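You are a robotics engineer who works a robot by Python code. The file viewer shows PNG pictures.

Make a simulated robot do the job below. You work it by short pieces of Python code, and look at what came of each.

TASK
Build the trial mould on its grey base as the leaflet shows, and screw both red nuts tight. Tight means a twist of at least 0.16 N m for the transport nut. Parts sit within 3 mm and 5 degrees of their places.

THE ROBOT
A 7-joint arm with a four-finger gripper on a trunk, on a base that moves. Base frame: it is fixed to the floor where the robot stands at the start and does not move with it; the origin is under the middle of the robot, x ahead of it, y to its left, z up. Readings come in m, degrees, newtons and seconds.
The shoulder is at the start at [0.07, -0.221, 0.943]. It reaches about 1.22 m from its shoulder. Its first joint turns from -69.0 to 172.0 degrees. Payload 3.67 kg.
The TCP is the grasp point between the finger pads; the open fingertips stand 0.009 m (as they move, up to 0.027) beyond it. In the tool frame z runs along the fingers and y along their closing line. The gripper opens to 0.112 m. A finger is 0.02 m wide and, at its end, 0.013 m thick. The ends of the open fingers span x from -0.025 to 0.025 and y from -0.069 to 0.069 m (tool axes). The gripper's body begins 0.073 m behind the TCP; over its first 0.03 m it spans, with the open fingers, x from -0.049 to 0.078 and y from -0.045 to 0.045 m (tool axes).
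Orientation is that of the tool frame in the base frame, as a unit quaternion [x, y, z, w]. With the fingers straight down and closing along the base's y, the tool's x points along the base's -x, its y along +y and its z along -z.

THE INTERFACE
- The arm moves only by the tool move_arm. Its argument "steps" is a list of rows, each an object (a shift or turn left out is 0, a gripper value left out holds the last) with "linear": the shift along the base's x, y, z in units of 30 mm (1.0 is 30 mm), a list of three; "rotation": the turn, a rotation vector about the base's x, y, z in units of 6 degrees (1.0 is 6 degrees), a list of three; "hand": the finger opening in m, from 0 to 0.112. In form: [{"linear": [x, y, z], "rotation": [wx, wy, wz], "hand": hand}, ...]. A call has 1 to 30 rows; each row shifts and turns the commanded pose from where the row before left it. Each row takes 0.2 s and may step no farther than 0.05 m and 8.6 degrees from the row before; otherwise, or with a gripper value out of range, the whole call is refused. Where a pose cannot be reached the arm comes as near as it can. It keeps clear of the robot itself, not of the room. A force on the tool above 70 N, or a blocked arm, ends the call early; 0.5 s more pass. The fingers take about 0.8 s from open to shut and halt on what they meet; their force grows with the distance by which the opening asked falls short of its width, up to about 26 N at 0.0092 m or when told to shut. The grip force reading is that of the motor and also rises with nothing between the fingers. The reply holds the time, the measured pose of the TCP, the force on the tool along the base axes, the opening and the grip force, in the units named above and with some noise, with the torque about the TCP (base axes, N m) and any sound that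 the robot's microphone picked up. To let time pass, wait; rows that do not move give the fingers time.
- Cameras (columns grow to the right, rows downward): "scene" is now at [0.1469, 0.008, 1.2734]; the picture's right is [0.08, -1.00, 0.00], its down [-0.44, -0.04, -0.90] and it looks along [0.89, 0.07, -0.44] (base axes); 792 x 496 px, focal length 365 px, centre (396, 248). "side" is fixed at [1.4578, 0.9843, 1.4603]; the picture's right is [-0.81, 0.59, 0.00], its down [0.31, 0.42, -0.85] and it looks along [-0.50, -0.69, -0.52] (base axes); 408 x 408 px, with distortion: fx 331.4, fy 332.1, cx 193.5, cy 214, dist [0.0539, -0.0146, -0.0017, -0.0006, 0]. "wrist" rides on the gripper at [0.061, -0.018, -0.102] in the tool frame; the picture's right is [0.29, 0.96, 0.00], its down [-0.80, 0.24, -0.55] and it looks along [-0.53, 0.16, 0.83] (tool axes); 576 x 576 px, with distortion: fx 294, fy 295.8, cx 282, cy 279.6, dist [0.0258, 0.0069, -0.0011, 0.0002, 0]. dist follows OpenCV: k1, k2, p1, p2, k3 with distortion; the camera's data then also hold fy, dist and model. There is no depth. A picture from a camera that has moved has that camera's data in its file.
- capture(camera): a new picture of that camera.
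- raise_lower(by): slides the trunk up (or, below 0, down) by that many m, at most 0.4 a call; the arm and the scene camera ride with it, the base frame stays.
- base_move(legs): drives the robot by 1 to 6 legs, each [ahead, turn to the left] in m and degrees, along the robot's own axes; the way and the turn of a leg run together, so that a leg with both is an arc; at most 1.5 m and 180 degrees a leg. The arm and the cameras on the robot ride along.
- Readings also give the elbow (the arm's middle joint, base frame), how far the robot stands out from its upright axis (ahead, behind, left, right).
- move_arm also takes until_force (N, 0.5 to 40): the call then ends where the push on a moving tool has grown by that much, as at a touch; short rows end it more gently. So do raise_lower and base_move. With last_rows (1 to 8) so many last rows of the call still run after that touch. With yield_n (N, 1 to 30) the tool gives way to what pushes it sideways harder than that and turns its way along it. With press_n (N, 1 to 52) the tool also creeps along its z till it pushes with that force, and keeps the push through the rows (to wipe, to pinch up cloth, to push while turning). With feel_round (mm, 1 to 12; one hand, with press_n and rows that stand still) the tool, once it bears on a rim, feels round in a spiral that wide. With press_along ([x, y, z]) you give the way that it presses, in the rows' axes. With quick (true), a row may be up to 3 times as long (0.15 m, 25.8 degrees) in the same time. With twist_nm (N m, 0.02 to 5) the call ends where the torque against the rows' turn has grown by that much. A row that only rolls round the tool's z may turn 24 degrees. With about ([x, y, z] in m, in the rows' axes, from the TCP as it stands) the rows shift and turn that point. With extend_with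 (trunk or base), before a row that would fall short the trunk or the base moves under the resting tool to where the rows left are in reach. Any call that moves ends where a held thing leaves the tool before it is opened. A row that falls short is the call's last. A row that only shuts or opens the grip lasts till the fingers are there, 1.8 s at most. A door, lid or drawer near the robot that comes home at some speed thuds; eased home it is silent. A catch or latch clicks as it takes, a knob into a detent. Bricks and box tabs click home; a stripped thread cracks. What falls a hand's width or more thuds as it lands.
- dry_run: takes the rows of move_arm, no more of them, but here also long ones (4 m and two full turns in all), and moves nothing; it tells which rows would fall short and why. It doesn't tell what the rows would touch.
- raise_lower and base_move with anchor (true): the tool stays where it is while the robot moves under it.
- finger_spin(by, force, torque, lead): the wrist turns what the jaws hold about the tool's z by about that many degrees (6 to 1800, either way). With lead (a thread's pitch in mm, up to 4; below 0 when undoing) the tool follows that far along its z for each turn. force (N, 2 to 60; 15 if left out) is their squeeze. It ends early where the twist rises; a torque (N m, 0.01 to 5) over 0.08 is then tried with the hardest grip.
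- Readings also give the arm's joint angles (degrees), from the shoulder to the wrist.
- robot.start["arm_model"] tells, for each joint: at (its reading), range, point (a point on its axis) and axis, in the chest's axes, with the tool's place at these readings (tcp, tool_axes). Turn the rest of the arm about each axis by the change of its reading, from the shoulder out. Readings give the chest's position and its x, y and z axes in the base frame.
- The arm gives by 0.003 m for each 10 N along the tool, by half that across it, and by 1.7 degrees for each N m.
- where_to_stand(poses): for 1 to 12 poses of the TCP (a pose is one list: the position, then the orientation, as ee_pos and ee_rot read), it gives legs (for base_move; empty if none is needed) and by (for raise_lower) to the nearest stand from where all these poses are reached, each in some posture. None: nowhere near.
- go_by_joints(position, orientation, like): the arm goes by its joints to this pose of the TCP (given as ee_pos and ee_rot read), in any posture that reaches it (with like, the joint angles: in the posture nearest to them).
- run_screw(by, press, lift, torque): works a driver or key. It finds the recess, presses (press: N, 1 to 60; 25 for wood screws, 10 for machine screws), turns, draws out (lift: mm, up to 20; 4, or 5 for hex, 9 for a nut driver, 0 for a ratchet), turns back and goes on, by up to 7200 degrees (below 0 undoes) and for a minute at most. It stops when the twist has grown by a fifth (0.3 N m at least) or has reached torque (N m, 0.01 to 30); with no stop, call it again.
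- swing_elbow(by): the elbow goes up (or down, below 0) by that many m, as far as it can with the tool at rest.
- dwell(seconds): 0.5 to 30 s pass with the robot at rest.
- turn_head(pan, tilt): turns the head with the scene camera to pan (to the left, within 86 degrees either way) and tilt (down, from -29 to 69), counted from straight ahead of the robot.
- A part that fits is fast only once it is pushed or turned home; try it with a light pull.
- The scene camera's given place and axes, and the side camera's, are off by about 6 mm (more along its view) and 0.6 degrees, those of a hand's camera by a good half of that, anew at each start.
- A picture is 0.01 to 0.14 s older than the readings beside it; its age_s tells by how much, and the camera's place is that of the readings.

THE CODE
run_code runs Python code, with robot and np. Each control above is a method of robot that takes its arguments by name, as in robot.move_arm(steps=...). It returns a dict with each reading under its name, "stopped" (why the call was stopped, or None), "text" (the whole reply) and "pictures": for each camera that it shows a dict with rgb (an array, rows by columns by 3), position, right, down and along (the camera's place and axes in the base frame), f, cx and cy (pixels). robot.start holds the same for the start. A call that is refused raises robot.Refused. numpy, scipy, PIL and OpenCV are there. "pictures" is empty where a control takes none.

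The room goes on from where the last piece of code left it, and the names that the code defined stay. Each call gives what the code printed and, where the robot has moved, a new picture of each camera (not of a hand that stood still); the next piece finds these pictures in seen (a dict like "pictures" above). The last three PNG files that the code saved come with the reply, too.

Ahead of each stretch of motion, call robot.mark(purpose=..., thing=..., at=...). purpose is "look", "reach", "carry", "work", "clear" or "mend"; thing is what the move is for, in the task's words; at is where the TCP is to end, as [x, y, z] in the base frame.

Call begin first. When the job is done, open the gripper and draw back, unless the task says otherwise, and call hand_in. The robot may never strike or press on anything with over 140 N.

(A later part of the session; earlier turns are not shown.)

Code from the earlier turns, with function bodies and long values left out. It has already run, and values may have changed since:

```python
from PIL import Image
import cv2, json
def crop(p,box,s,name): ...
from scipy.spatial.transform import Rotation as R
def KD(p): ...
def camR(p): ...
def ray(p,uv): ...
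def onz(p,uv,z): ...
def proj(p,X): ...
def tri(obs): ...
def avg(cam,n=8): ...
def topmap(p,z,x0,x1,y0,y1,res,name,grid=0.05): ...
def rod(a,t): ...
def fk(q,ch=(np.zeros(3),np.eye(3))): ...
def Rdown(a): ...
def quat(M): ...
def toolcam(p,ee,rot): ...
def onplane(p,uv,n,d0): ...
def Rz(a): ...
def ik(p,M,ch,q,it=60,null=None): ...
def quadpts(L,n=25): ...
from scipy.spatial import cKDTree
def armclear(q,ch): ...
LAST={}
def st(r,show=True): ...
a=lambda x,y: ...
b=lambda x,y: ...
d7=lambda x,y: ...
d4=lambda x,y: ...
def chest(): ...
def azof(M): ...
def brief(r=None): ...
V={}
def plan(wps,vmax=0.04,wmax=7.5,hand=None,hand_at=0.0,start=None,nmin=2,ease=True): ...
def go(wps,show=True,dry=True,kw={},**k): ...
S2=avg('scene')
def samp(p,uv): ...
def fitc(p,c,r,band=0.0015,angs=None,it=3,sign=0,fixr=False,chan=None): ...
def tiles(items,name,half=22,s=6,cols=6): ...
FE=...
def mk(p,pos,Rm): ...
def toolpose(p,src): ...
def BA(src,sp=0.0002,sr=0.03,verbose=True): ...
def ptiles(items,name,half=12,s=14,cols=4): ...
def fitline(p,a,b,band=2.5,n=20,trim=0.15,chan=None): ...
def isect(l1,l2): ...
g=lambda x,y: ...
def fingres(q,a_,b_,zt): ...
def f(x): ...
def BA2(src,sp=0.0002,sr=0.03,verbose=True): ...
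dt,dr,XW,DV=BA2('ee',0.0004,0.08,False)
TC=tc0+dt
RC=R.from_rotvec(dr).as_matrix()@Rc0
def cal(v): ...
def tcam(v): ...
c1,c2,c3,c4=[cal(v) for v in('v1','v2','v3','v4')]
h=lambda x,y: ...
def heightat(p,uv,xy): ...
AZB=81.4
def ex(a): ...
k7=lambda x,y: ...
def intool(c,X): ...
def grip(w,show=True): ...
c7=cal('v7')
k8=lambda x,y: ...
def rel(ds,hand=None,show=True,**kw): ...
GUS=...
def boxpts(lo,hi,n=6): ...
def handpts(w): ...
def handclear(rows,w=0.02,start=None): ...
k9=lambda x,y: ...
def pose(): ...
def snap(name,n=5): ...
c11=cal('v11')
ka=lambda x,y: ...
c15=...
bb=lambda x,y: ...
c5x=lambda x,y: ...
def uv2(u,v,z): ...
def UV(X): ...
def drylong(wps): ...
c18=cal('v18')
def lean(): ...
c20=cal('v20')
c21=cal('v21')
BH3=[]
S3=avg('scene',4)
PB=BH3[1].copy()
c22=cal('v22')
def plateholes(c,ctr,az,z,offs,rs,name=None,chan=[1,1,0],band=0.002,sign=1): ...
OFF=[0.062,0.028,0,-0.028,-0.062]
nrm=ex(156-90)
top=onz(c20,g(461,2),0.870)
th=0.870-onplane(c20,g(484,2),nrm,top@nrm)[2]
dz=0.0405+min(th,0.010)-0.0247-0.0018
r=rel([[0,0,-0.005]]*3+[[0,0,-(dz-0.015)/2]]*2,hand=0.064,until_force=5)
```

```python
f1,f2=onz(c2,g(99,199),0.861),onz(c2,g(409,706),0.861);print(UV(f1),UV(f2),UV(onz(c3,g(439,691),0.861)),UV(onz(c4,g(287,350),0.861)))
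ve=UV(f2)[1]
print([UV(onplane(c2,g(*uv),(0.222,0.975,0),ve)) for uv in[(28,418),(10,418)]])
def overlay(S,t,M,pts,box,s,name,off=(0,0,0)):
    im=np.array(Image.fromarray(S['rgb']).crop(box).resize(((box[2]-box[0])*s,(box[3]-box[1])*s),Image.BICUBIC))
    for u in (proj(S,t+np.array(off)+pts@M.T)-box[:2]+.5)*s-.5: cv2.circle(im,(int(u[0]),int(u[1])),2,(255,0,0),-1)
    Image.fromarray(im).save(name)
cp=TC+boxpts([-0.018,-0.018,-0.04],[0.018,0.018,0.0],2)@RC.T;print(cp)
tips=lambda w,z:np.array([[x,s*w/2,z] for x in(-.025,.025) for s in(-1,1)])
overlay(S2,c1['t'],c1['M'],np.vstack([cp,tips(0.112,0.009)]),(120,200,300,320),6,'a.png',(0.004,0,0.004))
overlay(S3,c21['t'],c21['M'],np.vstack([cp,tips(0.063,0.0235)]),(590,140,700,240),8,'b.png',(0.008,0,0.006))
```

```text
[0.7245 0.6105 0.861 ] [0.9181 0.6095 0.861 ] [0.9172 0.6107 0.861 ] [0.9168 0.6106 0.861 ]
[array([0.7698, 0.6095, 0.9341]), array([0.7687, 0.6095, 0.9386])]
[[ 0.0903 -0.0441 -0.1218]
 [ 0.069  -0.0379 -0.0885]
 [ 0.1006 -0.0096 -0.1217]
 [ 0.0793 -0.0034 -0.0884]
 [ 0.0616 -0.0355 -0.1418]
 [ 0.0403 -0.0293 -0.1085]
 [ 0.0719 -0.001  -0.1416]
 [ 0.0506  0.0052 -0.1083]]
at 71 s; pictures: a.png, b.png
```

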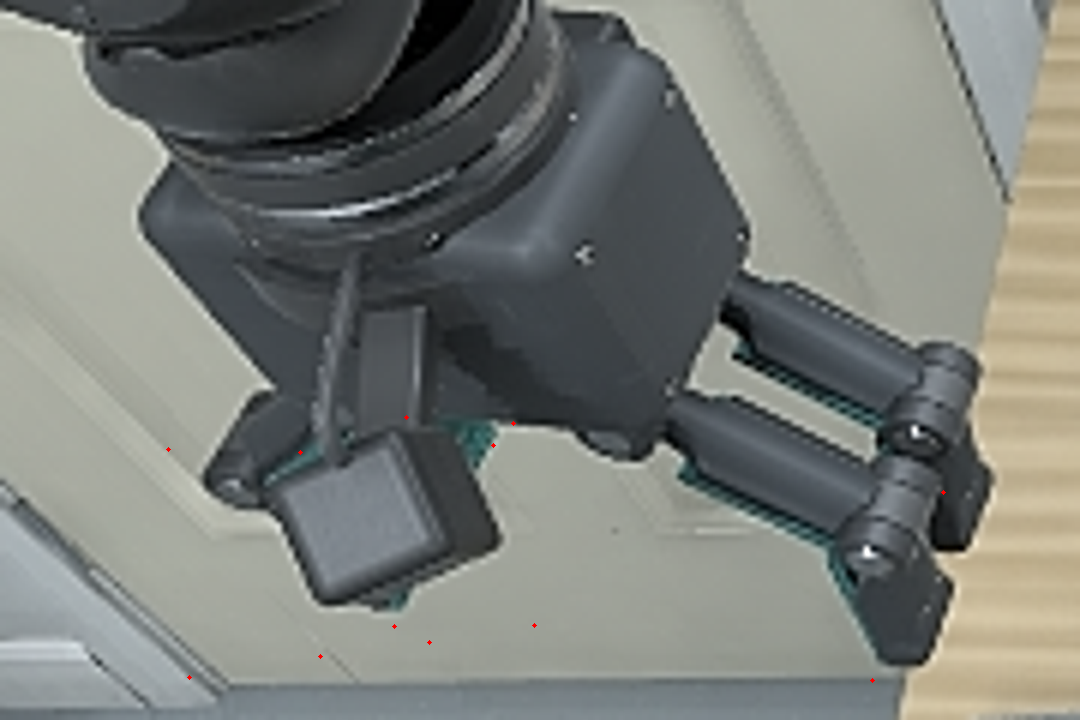

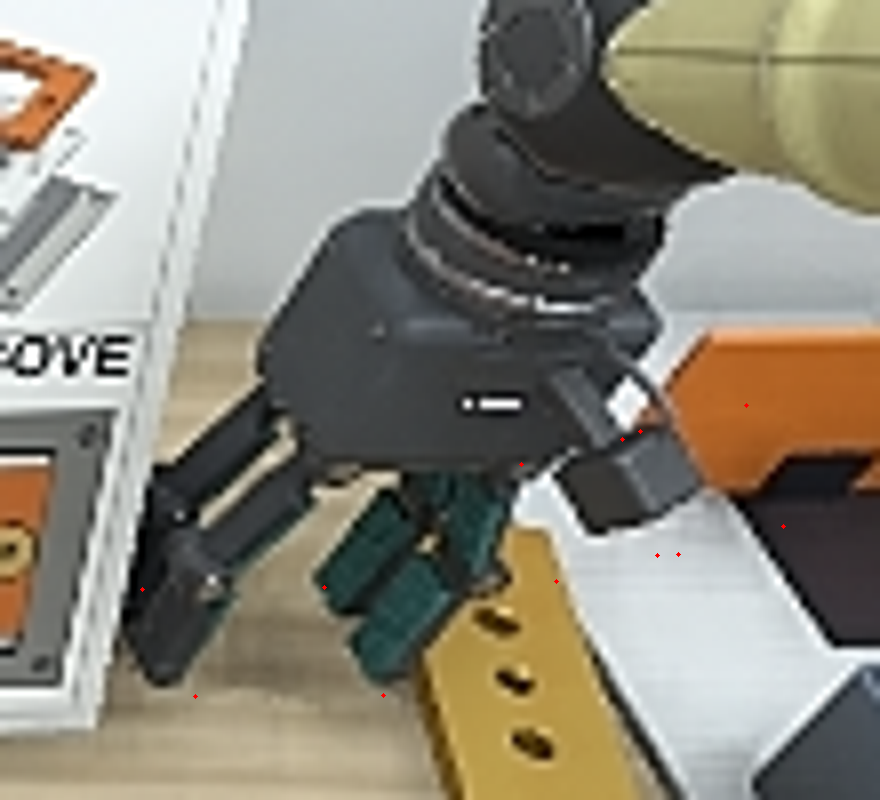

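```python
def leaf(u0,v0,v1): return np.array([uv2(u0,v0,0.861),uv2(u0,v1,0.861),uv2(u0+0.153,v1,1.124),uv2(u0+0.153,v0,1.124)])
L1e=leaf(0.7245,0.6105,0.187);L2e=leaf(1.134,0.4115,-0.0125)
OBS=cKDTree(np.vstack([quadpts(L1e,140),quadpts(L2e,140),GUS]))
def handpts(w):
    cam=TC+boxpts([-0.014,-0.014,-0.028],[0.014,0.014,0.0],4)@RC.T
    return np.vstack([boxpts([-0.032,-0.045,-0.145],[0.032,0.045,-0.073],9),boxpts([-0.049,-0.03,-0.14],[-0.03,0.03,-0.085]),boxpts([-0.04,-0.04,-0.26],[0.04,0.04,-0.15]),cam,boxpts([-0.027,-w/2-0.023,-0.05],[0.027,w/2+0.023,-0.012]),boxpts([-0.025,-w/2-0.013,-0.012],[0.025,w/2+0.013,0.025],4)])
c17=cal('v17');c8=cal('v8')
print('thick top',tri([(c7,k8(892,243)),(c2,g(775,410)),(c8,(200+850/6-.5,100+266/6-.5)),(c15,(371,19.5))]))
print('thin top',tri([(c7,(239.5,383.5)),(c1,g(414,461)),(c11,(249.5,375)),(c17,(200+181/4-.5,100+1197/4-.5))]))
MC=np.array([0.9595,0.5292,0.8828])
tP=np.r_[MC[:2],0.979]
p0=pose()[0]
wp=[(uv2(1.125,-0.12,0.975),158),(uv2(1.07,0.03,1.03),166),(uv2(1.055,0.25,1.04),186),(uv2(1.045,0.52,1.04),218),(uv2(0.99,0.70,1.03),245),(uv2(0.88,0.74,1.01),259),(tP,AZB+180)]
rows=plan(wp,vmax=0.03);print(len(rows),handclear(rows,0.056).round(3));print(drylong(wp))
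```

```text
thick top (array([0.968 , 0.5901, 0.9483]), [0.0005, 0.0006, 0.0003, 0.0004])
thin top (array([0.9501, 0.4674, 0.946 ]), [0.0001, 0.0002, 0.0005, 0.0005])
39 [0.094 0.088 0.078 0.069 0.062 0.067 0.082 0.095 0.105 0.111 0.114 0.115 0.115 0.105 0.1   0.1   0.101 0.103 0.106 0.109 0.107 0.106 0.109 0.12  0.115 0.108
 0.101 0.092 0.084 0.082 0.087 0.093 0.09  0.071 0.052 0.04  0.035 0.035 0.036]
every row is in reach
at 71 s; pictures: scene, wrist, side
```

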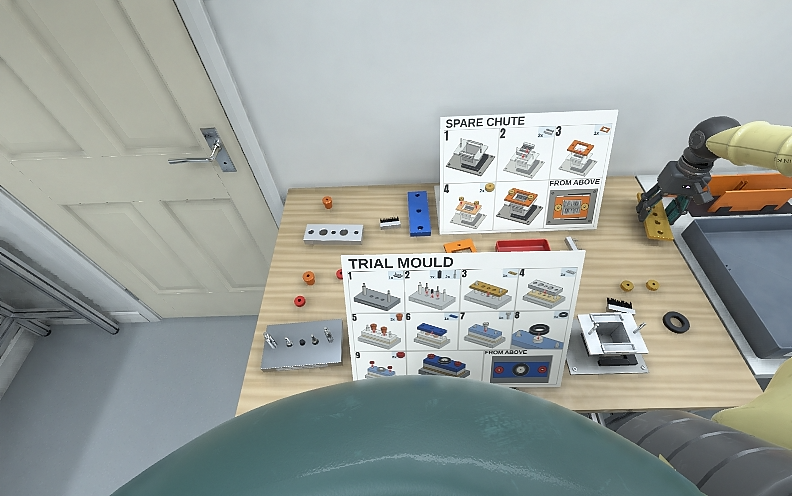

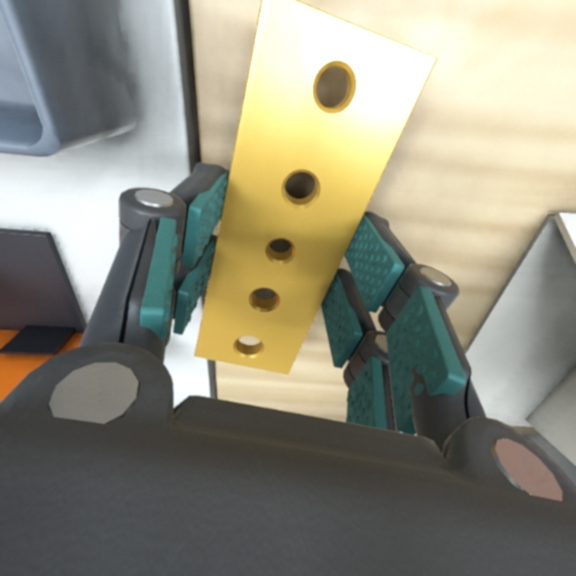

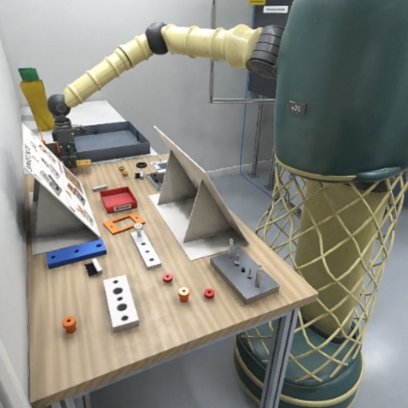

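```python
wp=[(uv2(1.125,-0.12,0.975),158),(uv2(1.07,0.03,1.03),166),(uv2(1.055,0.25,1.04),186),(uv2(1.045,0.52,1.04),218),(uv2(1.0,0.69,1.03),244),(uv2(0.92,0.735,1.015),256)]
rows=plan(wp,vmax=0.038);print(len(rows))
go(wp,vmax=0.038);print(lean())
p=snap('v25');c25=cal('v25');crop(p,(0,0,576,440),2.4,'a.png')
```

```text
28
t 78.2 p [1.0572 0.5142 1.014 ] az -103.95 z [-0.0007 -0.0021 -1.    ] F [-0.1, 0.1, -7.5] T [0.02, 0.0, 0.01] open 0.056 gf 26.2 
   q [108.9, 16.7, 56.8, 115.8, 96.0, 58.0, -164.9] clr 0.168 chestz 1.3422 stopped: None {"joints allow a turn about the tool's z of": [360.0, 0.0]}
   err [-3.1654  1.5689 -1.1   ]
[ 0.03 -0.01]
at 78 s; pictures: scene, wrist, side, a.png
```

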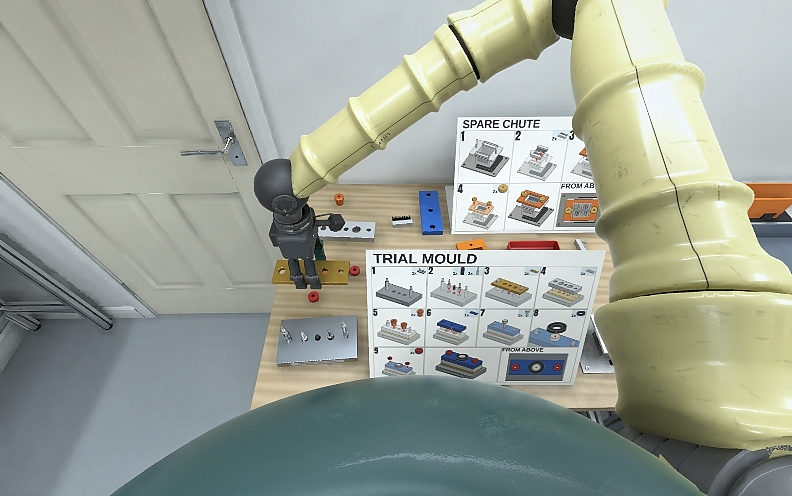

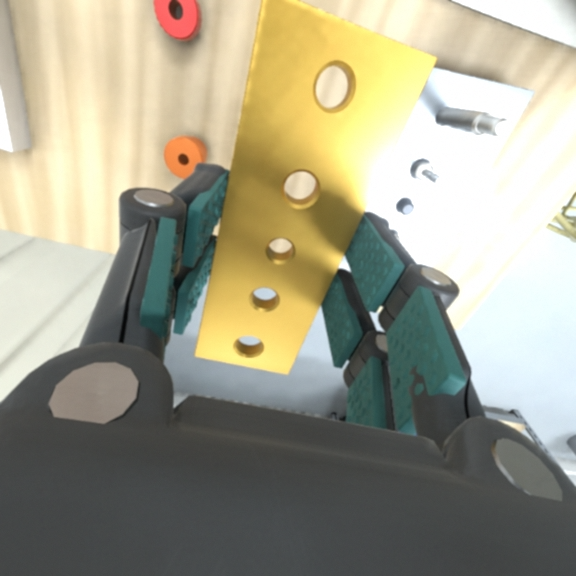

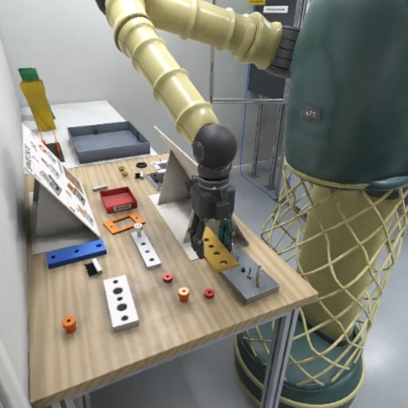

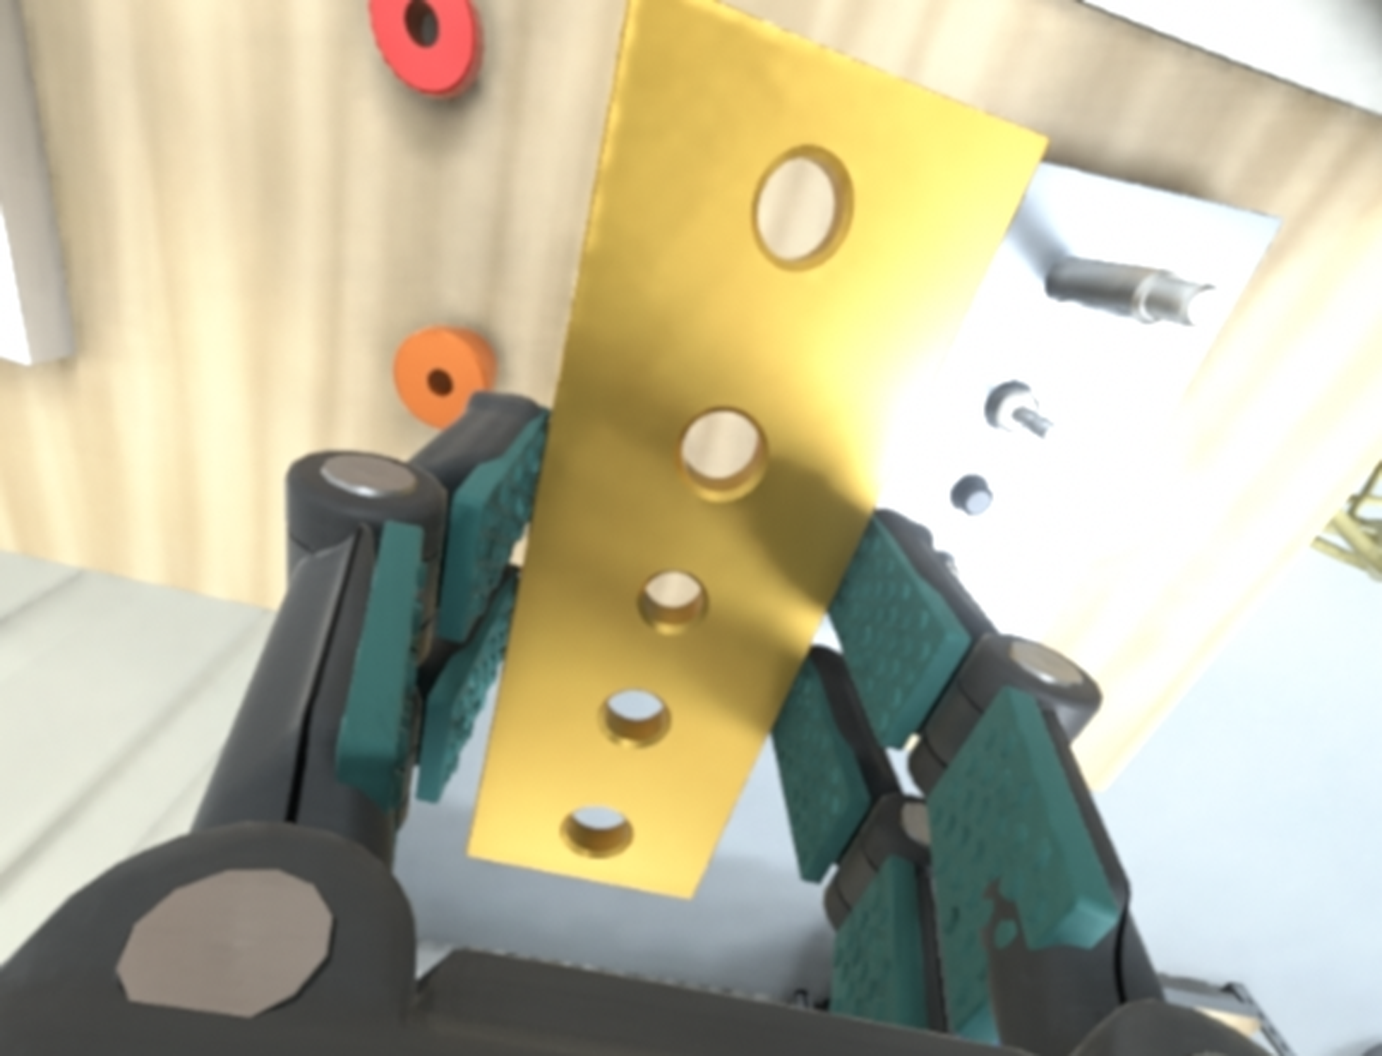

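```python
q=tcam('v25')
Ht=plateholes(q,np.zeros(3),0,0.0165,OFF,[0.0065,0.0075,0.0065,0.0075,0.0085],'a.png',band=0.0008)
q4=tcam('v24');Ht4=plateholes(q4,np.zeros(3),0,0.0165,OFF,[0.0065,0.0075,0.0065,0.0075,0.0085],'b.png',band=0.0008)
for uv in[(1049,139),(694,900),(467,856)]: print(onz(q,g(*uv),0.0165))
for k in('nut2','cu1'):
    c,r,e=fitc(c25,XW[k],FE[k][1],band=0.002,sign=1,it=4,angs=np.arange(-40,220,6) if k=='nut2' else None);print(k,(c-XW[k])*1e3,r,e)
print('thin',tri([(c25,g(1204,306)),(c11,(249.5,375)),(c17,(200+181/4-.5,100+1197/4-.5)),(c1,g(414,461))]))
print('shoulder',heightat(c25,g(1152,296),[0.950,0.4678]))
c,r,e=fitc(c25,XW['holeR'],0.0073,band=0.002,sign=1,it=4,angs=np.arange(-110,50,6),fixr=True);print((c-XW['holeR'])*1e3)
```

```text
[ 0.0624 -0.      0.0165] tool  r 6.95 e 0.02
[0.0278 0.0001 0.0165] tool  r 8.31 e 0.12
[ 0.0008 -0.0001  0.0165] tool  r 6.70 e 0.06
[-0.0272 -0.0001  0.0165] tool  r 7.69 e 0.10
[-0.0616 -0.0001  0.0165] tool  r 8.46 e 0.06
len 124.02 az 0.01 mid [ 0.0004 -0.0001  0.0165]
[ 0.0624 -0.      0.0165] tool  r 6.77 e 0.02
[ 0.0285 -0.      0.0165] tool  r 7.58 e 0.02
[ 0.0003 -0.      0.0165] tool  r 6.51 e 0.05
[-0.0277 -0.0001  0.0165] tool  r 7.44 e 0.05
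[-0.0619  0.      0.0165] tool  r 8.55 e 0.02
len 124.33 az -0.02 mid [ 0.0002 -0.      0.0165]
[0.078  0.0272 0.0165]
[-0.0773  0.0283  0.0165]
[-0.0777 -0.0277  0.0165]
nut2 [-0.8278  0.2539  0.    ] 0.004099670681429275 0.029330413760758015
cu1 [-0.9675  0.1278  0.    ] 0.003629411175059265 0.032335449691479244
thin (array([0.95  , 0.4674, 0.946 ]), [0.0002, 0.0005, 0.0006, 0.0001])
shoulder [0.9499 0.4674 0.9271]
[-0.4224 -0.0838  0.    ]
at 78 s; pictures: a.png, b.png
```

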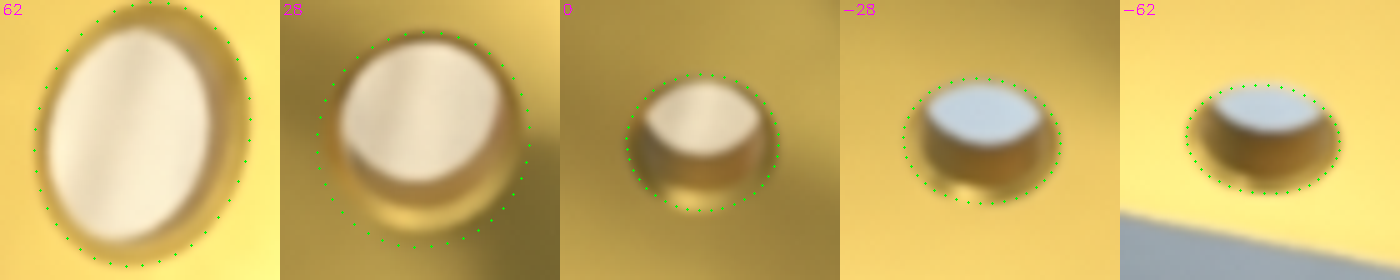

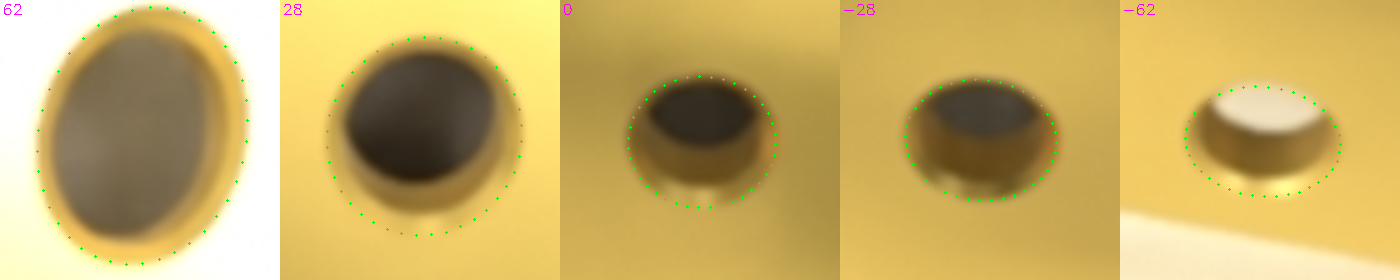

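```python
MC=np.array([0.9593,0.5288,0.8828]);AZ2=AZB+180
go([(np.r_[MC[:2]+[0.02,-0.002],0.995],260.5),(np.r_[MC[:2],0.978],AZ2)],vmax=0.025)
p=snap('v26');c26=cal('v26');crop(p,(100,0,500,400),3,'a.png')
```

```text
t 79.8 p [0.9603 0.5286 0.979 ] az -98.47 z [-0.0051 -0.0062 -1.    ] F [0.0, -0.1, -5.9] T [0.03, -0.02, -0.02] open 0.056 gf 25.4 
   q [107.5, 12.3, 55.1, 124.6, 87.8, 55.3, -154.8] clr 0.139 chestz 1.3422 stopped: None {"joints allow a turn about the tool's z of": [330.0, -10.0]}
   err [1.  0.2 0.5]
at 80 s; pictures: scene, wrist, side, a.png
```

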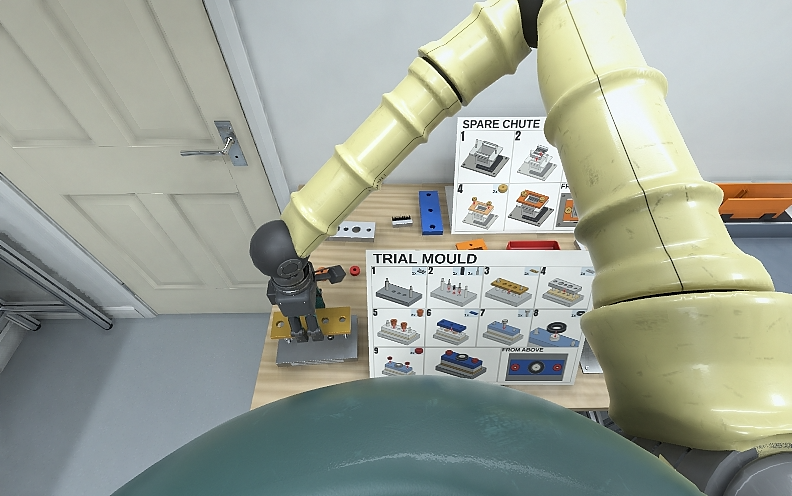

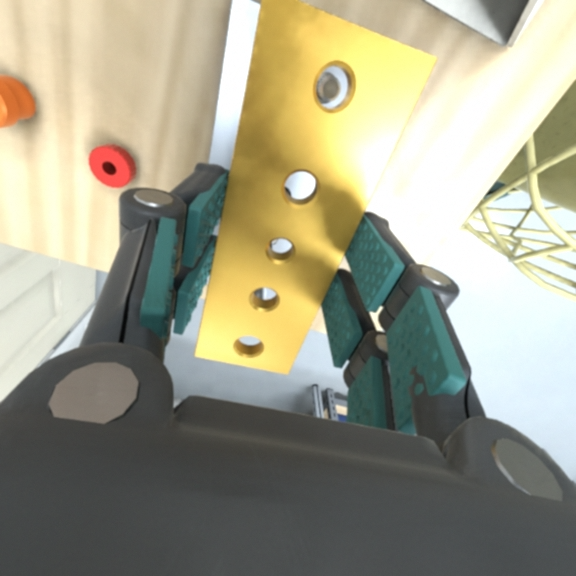

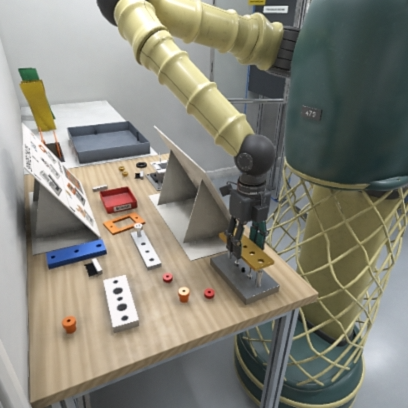

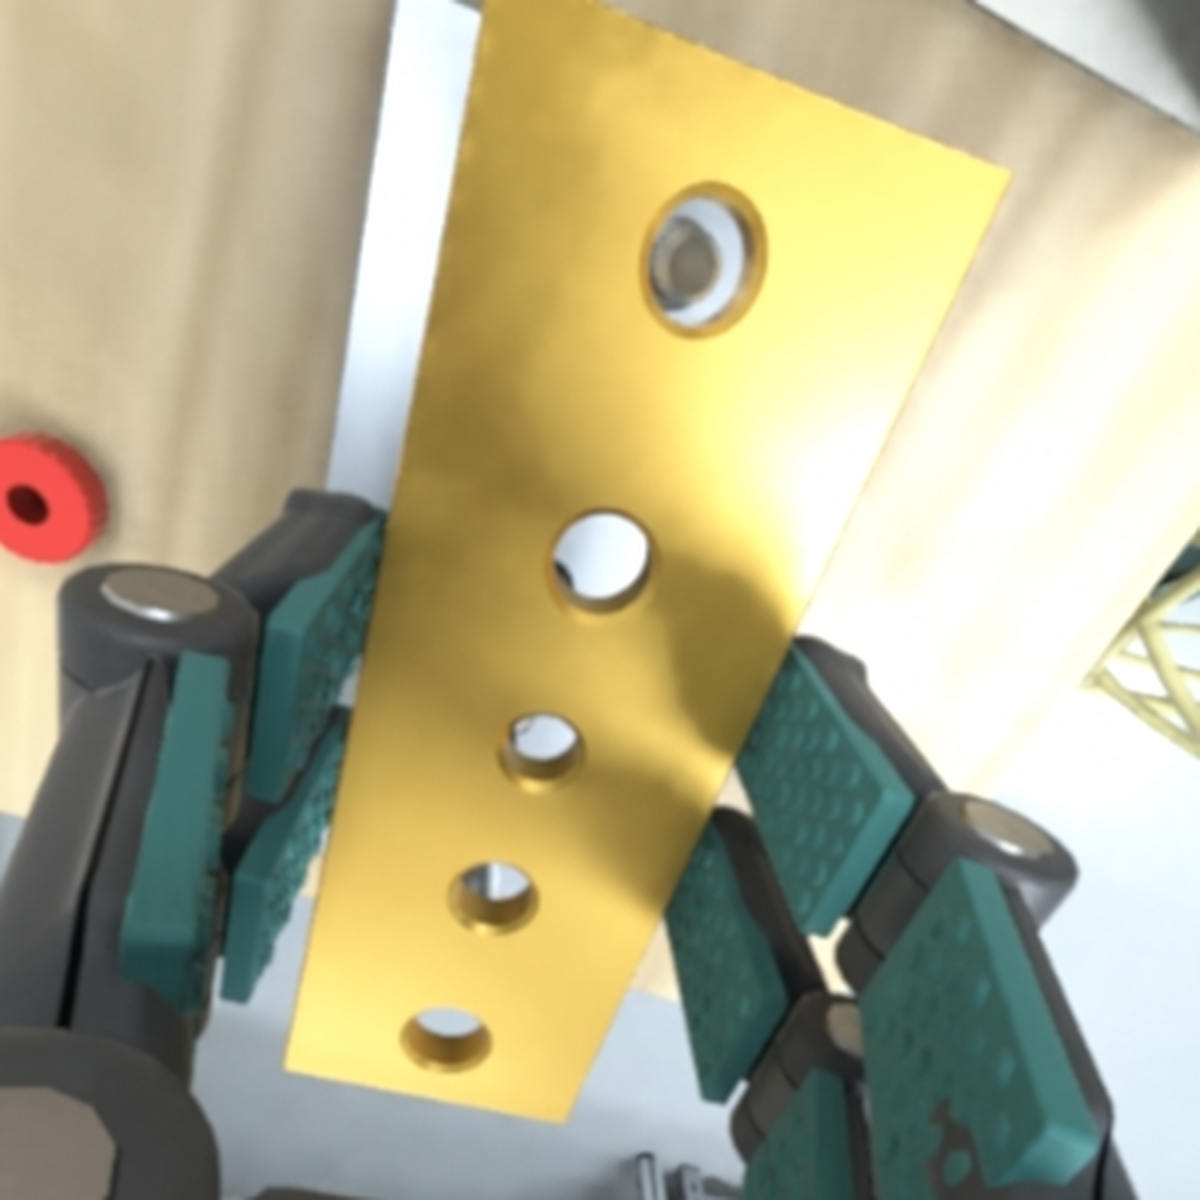

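```python
m3=lambda x,y:np.array([100+x/3-.5,y/3-.5])
cS,r,e=fitc(c26,onz(c26,m3(690,260),0.9455),0.004,band=0.0007,angs=np.arange(70,290,6),sign=1);print(cS,r,e,intool(c26,cS));it=[(c26,[(cS,r)],'stud')]
cS2,r,e=fitc(c26,onz(c26,m3(690,260),0.946),0.003,band=0.0005,sign=1,it=2);print(cS2,r,e,intool(c26,cS2));it+=[(c26,[(cS2,r)],'stud')]
tiles(it,'a.png',half=28,s=8)
def edgeaz(c,a_,b_,z,chan=[-0.3,0,1]):
    l=fitline(c,a_,b_,band=3,n=40,trim=0.05,chan=chan);X=np.array([onz(c,u,z) for u in l[2]])[:,:2]
    vx,vy,x0,y0=cv2.fitLine((X*1000).astype(np.float32),cv2.DIST_HUBER,0.1,0.0001,0.0001).ravel()
    return np.degrees(np.arctan2(vy,vx))%180,np.array([x0,y0])/1000
for c,a_,b_ in[(c26,m3(395,3),m3(328,480)),(c7,(430,94),(358,240)),(c15,(468,17),(360,258)),(c3,g(640,2),g(358,578))]:
    az_,x0=edgeaz(c,a_,b_,0.8828);print(az_,(x0-MC[:2])@ex(AZB-90)[:2])
c,r,e=fitc(c26,XW['nut1'],0.004,band=0.002,sign=1,it=4);print((c-XW['nut1'])*1e3)
print('plate normal at pick (tool)',V['v23']['rot'],R.from_quat(V['v23']['rot']).as_matrix().T@[0,0,-1],'now in world',c26['M']@(R.from_quat(V['v23']['rot']).as_matrix().T@[0,0,-1]))
```

```text
[0.9498 0.4666 0.9455] 0.0034158445261296237 0.06229220756509644 [0.0626 0.0011 0.0339]
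[0.9495 0.4667 0.946 ] 0.0032431205196688287 0.08784517006409402 [0.0625 0.0014 0.0334]
81.4535 0.04977490278670366
81.37378 0.0496031413514091
85.306946 0.05064360193860861
81.28009 0.05011394651362359
[ 0.1256 -0.0982  0.    ]
plate normal at pick (tool) [ 0.2109  0.9775  0.0022 -0.0017] [-0.0043 -0.0037  1.    ] now in world [-0.0008 -0.0025 -1.    ]
at 80 s; pictures: a.png
```

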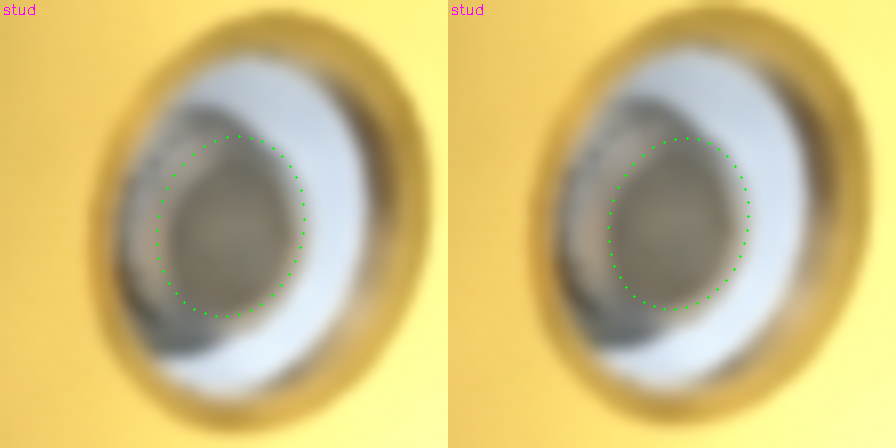

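```python
qq,e=ik(np.r_[MC[:2],0.909],Rdown(AZ2),chest(),LAST['joint angles'],null=(2,54));print(qq,armclear(qq,chest()))
d=0.0009*ex(AZ2-90)+0.0002*ex(AZ2)
r=rel([d+[0,0,-0.004]]+[[0,0,-0.005]]*3+[[0,0,-0.003]]*4+[[0,0,-0.005]]*5+[[0,0,-0.003]]*4+[[0,0,-0.002]]*3,until_force=6)
p=snap('v27',3);crop(p,(100,0,500,400),3,'a.png')
```

```text
[  98.9162   12.3948   54.      121.7714   78.7471   56.6181 -152.2827] 0.07971644060833542
t 84.2 p [0.9585 0.5288 0.9101] az -98.58 z [-0.0062 -0.0032 -1.    ] F [0.6, 0.1, -6.3] T [-0.07, 0.04, 0.01] open 0.056 gf 26.0 
   q [101.9, 10.1, 51.1, 121.7, 80.6, 52.8, -151.7] clr 0.087 chestz 1.3426 stopped: stopped in row 20: the force on the tool changed by as much as was asked; the commanded pose now lies on the row's line, as far along as the tool got {"joints allow a turn about the tool's z of": [350.0, -20.0], 'stopped in row 20': "the force on the tool changed by as much as was asked; the commanded pose now lies on the row's line, as far along as the tool got"}
at 84 s; pictures: scene, wrist, side, a.png
```

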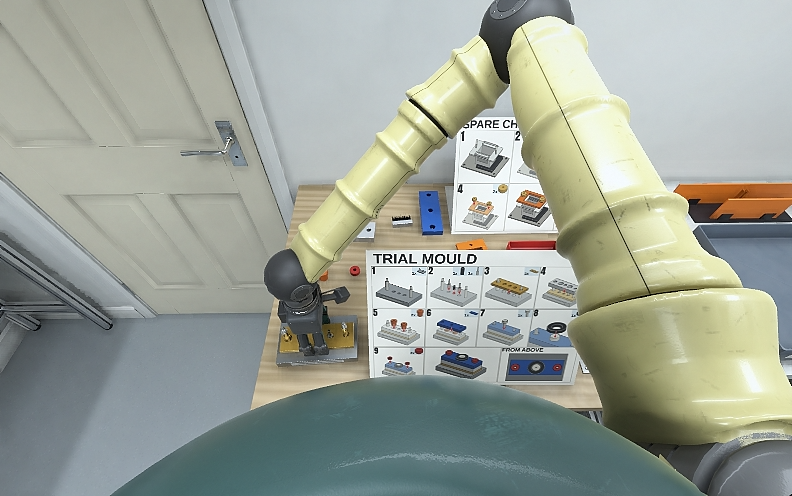

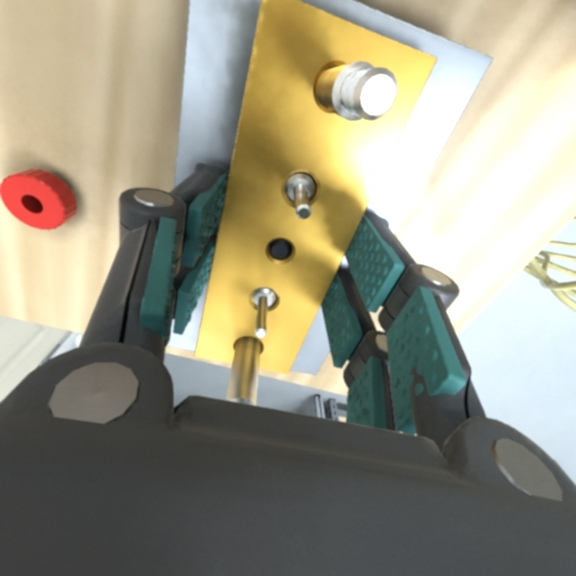

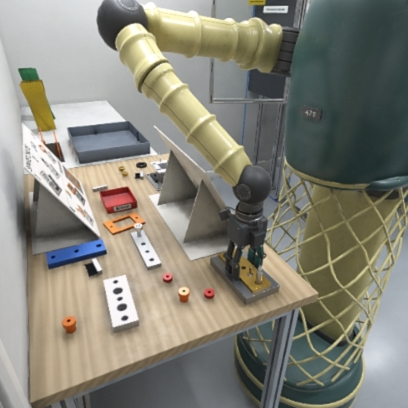

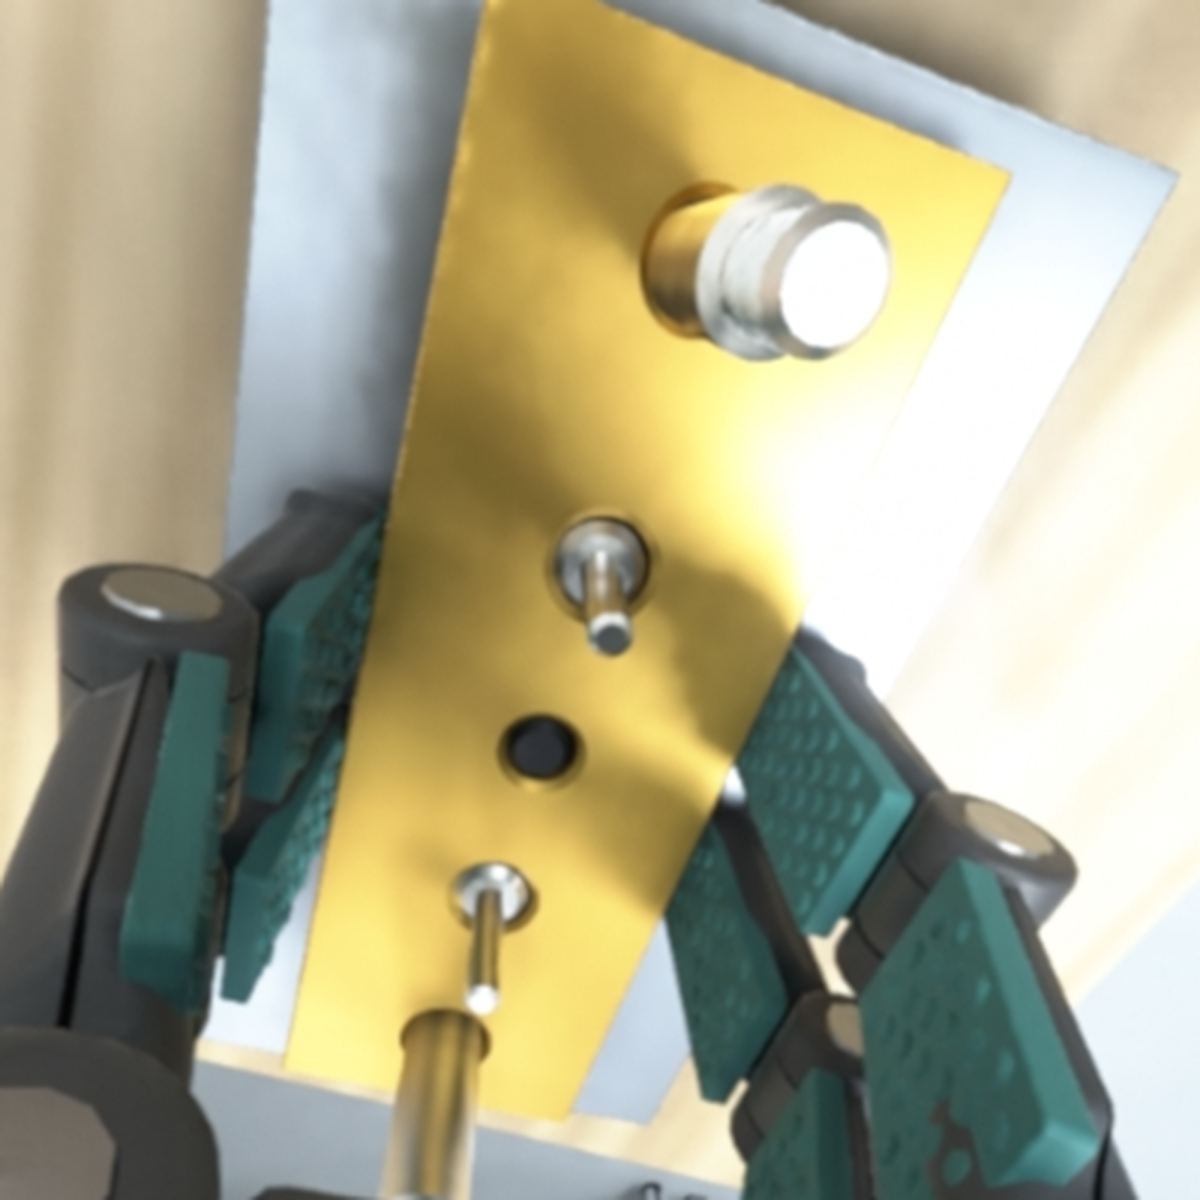

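```python
WC=np.array([1.2585,0.4241,0.8792]);AZW=74.3
p0=pose()[0]
wp=[(p0+[0,0,0.03],AZ2),(p0+[0.005,0.003,0.07],257),([1.07,0.52,1.005],190),([1.19,0.465,0.99],120),(np.r_[WC[:2]+[-0.004,0.002],0.94],79),(np.r_[WC[:2],0.92],AZW)]
rows=plan(wp,wmax=8.3);hc=handclear(rows,0.072);print(len(rows),hc.round(3))
if hc.min()>0.025:
    robot.mark(purpose='clear',thing='brass plate',at=list(p0+[0,0,0.07]))
    grip(0.072,False)
    snap('v28',3)
    robot.mark(purpose='reach',thing='steel cavity plate',at=[WC[0],WC[1],0.888])
    go(wp,wmax=8.3)
    p=snap('v29');c29=cal('v29')
    H=plateholes(c29,WC,AZW,0.8795,OFF,[0.0075,0.011,0.0063,0.011,0.0055],'a.png',chan=[1,1,1])
    crop(avg('side',3),(190,220,300,315),9,'b.png')
```

```text
28 [0.03  0.03  0.038 0.038 0.038 0.038 0.04  0.043 0.048 0.054 0.062 0.07  0.078 0.087 0.096 0.106 0.117 0.128 0.138 0.149 0.16  0.173 0.185 0.197 0.206 0.214
 0.217 0.218]
t 90.8 p [1.2606 0.4244 0.9204] az 74.51 z [-0.011   0.0013 -0.9999] F [-0.9, 0.2, 0.6] T [-0.03, -0.02, 0.01] open 0.072 gf 0.0 
   q [103.3, 15.5, 45.7, 88.3, 108.7, 51.3, -14.6] clr 0.241 chestz 1.3428 stopped: None {"joints allow a turn about the tool's z of": [220.0, -160.0]}
   err [2.5 0.5 1. ]
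[1.2756 0.4837 0.8795] tool [ 0.0612 -0.001   0.0408] r 7.12 e 0.02
[1.2664 0.4513 0.8795] tool [ 0.0275 -0.0011  0.0408] r 11.06 e 0.04
[1.2589 0.4246 0.8795] tool [-0.0002 -0.0013  0.0409] r 6.19 e 0.03
[1.2513 0.398  0.8795] tool [-0.0278 -0.0014  0.0409] r 11.11 e 0.06
[1.2423 0.3655 0.8795] tool [-0.0616 -0.0015  0.041 ] r 5.55 e 0.07
len 122.86 az 74.27 mid [1.2589 0.4246 0.8795]
at 91 s; pictures: scene, wrist, side, a.png, b.png
```

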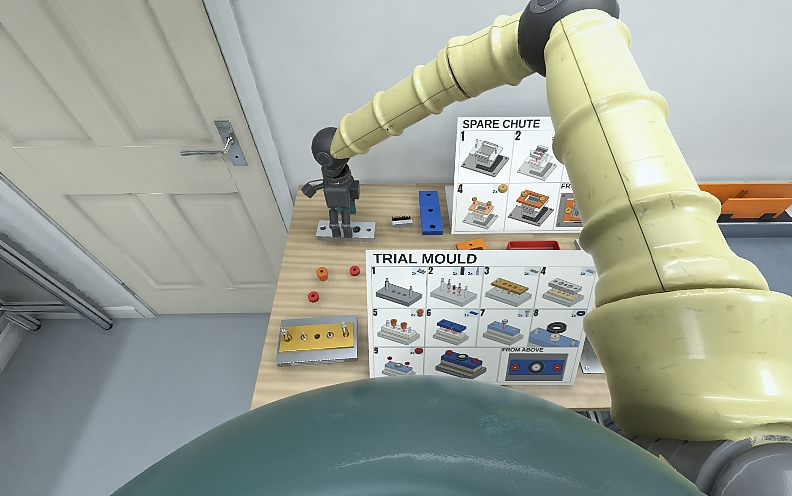

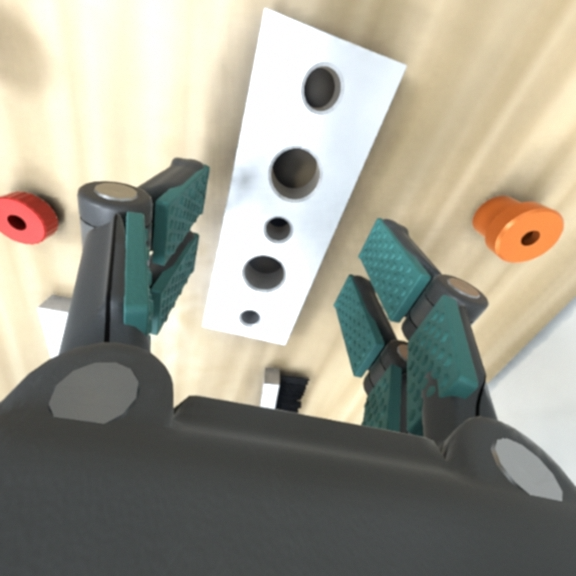

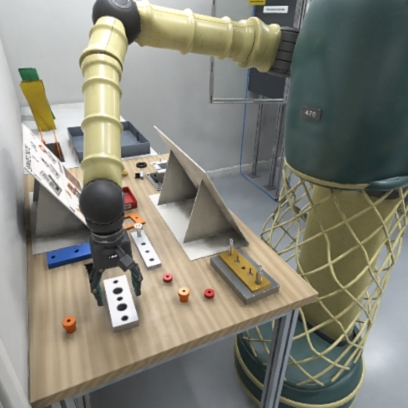

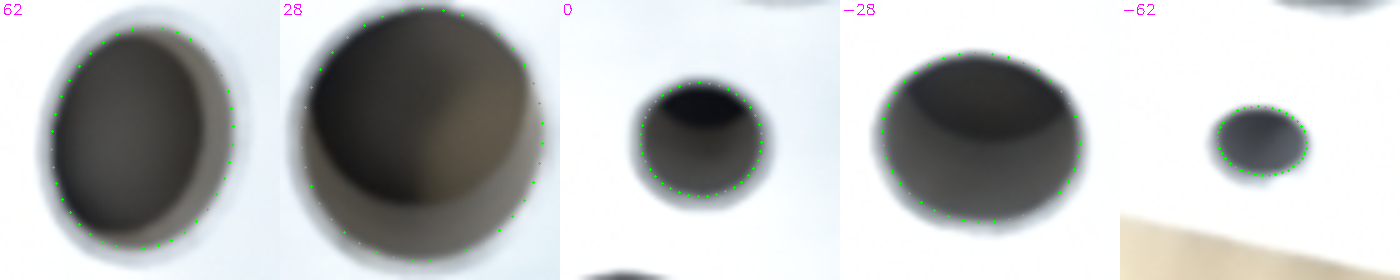

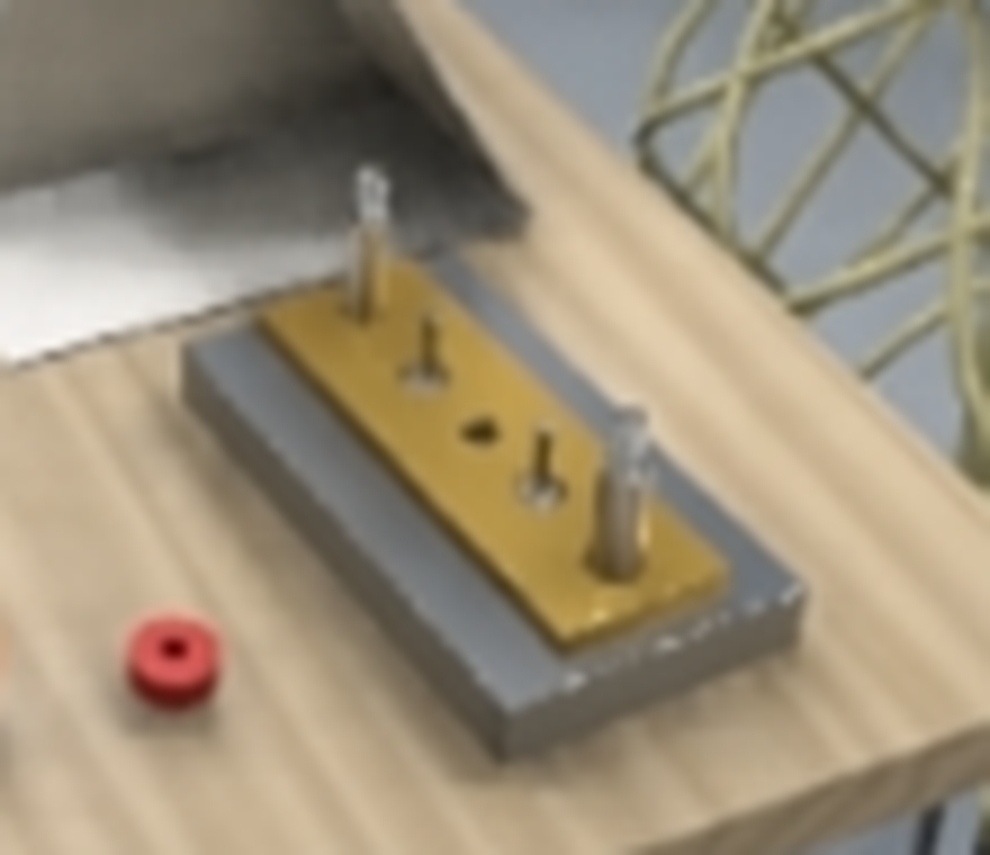

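```python
c,r,e=fitc(c29,onz(c29,(530,237.5),0.889),0.0036,band=0.0012,sign=1);CU2=c;print('cu2',c,r,e)
WC=np.array([1.2589,0.4246,0.8793])
go([(np.r_[WC[:2],0.902],AZW),(np.r_[WC[:2],0.888],AZW)],vmax=0.014)
grip(0.0)
p=snap('v30',3);q=tcam('v30');zt=p['ee'][2]-0.8783
Ht=plateholes(q,np.zeros(3),0,zt,OFF,[0.0072,0.011,0.0063,0.011,0.0055],None,chan=[1,1,1])
off=Ht[2][:2]
p0=pose()[0];tP=np.r_[MC[:2],0.980]-off[0]*ex(AZB)
wp=[(p0+[0,0,0.02],AZW),(p0+[-0.025,0.012,0.075],75),([1.11,0.495,1.005],78.5),(tP+[0.03,-0.003,0.018],81.2),(tP,AZB)]
hc=handclear(plan(wp,vmax=0.03),0.056);print(hc.round(3))
if 0.052<LAST['opening']<0.057 and abs(off[0])<0.003:
    robot.mark(purpose='carry',thing='steel cavity plate',at=[MC[0],MC[1],0.921])
    go(wp,vmax=0.03)
    p=snap('v31');c31=cal('v31');crop(p,(100,0,500,400),3,'a.png');print(lean())
    Ht=plateholes(tcam('v31'),np.r_[off,0],0,zt,OFF,[0.0072,0.011,0.0063,0.011,0.0055],'b.png',chan=[1,1,1],band=0.001)
```

```text
cu2 [1.3775 0.4268 0.889 ] 0.003714944064766363 0.04751609813195584
t 92.1 p [1.2582 0.4251 0.8888] az 74.20 z [ 0.0019 -0.0012 -1.    ] F [0.1, 0.5, -0.6] T [-0.01, 0.0, -0.02] open 0.072 gf 0.0 
   q [101.3, 14.6, 44.5, 87.5, 106.6, 49.0, -12.9] clr 0.227 chestz 1.3427 stopped: None {"joints allow a turn about the tool's z of": [220.0, -160.0]}
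   err [-0.6  1.3  1. ]
t 93.5 p [1.2583 0.4251 0.8887] az 74.20 z [ 0.0033 -0.0015 -1.    ] F [-0.1, -1.1, 2.4] T [-0.07, 0.15, -0.07] open 0.0559 gf 26.6 
   q [101.3, 14.6, 44.5, 87.5, 106.6, 49.0, -12.9] clr 0.227 chestz 1.3427 stopped: None {'mean force': [0.24, 0.02, 0.73], "joints allow a turn about the tool's z of": [220.0, -160.0]}
[0.0613 0.0002 0.0104] tool  r 7.26 e 0.02
[0.0272 0.0002 0.0104] tool  r 11.23 e 0.03
[-0.0009  0.      0.0104] tool  r 6.32 e 0.03
[-0.029  -0.      0.0104] tool  r 11.22 e 0.04
[-0.0633 -0.0001  0.0104] tool  r 5.60 e 0.07
len 124.55 az 0.14 mid [-0.001   0.0001  0.0104]
[0.218 0.217 0.202 0.183 0.162 0.138 0.116 0.095 0.079 0.073 0.074 0.074 0.072 0.071]
t 96.8 p [0.9584 0.5295 0.9785] az 81.65 z [ 0.0052 -0.0014 -1.    ] F [0.0, 0.2, -4.8] T [-0.02, 0.0, 0.0] open 0.0559 gf 25.8 
   q [116.7, 4.7, 46.4, 125.0, 92.2, 42.4, 26.2] clr 0.150 chestz 1.3424 stopped: None {"joints allow a turn about the tool's z of": [160.0, -190.0]}
   err [-0.8358  0.8021 -1.2   ]
[0.   0.01]
[0.0613 0.0002 0.0104] tool  r 7.30 e 0.02
[0.0272 0.0001 0.0104] tool  r 11.28 e 0.02
[-0.0007  0.      0.0104] tool  r 6.55 e 0.04
[-0.0289 -0.      0.0104] tool  r 11.33 e 0.05
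[-0.0632 -0.      0.0104] tool  r 5.64 e 0.08
len 124.51 az 0.11 mid [-0.0009  0.0001  0.0104]
at 97 s; pictures: scene, wrist, side, a.png, b.png
```

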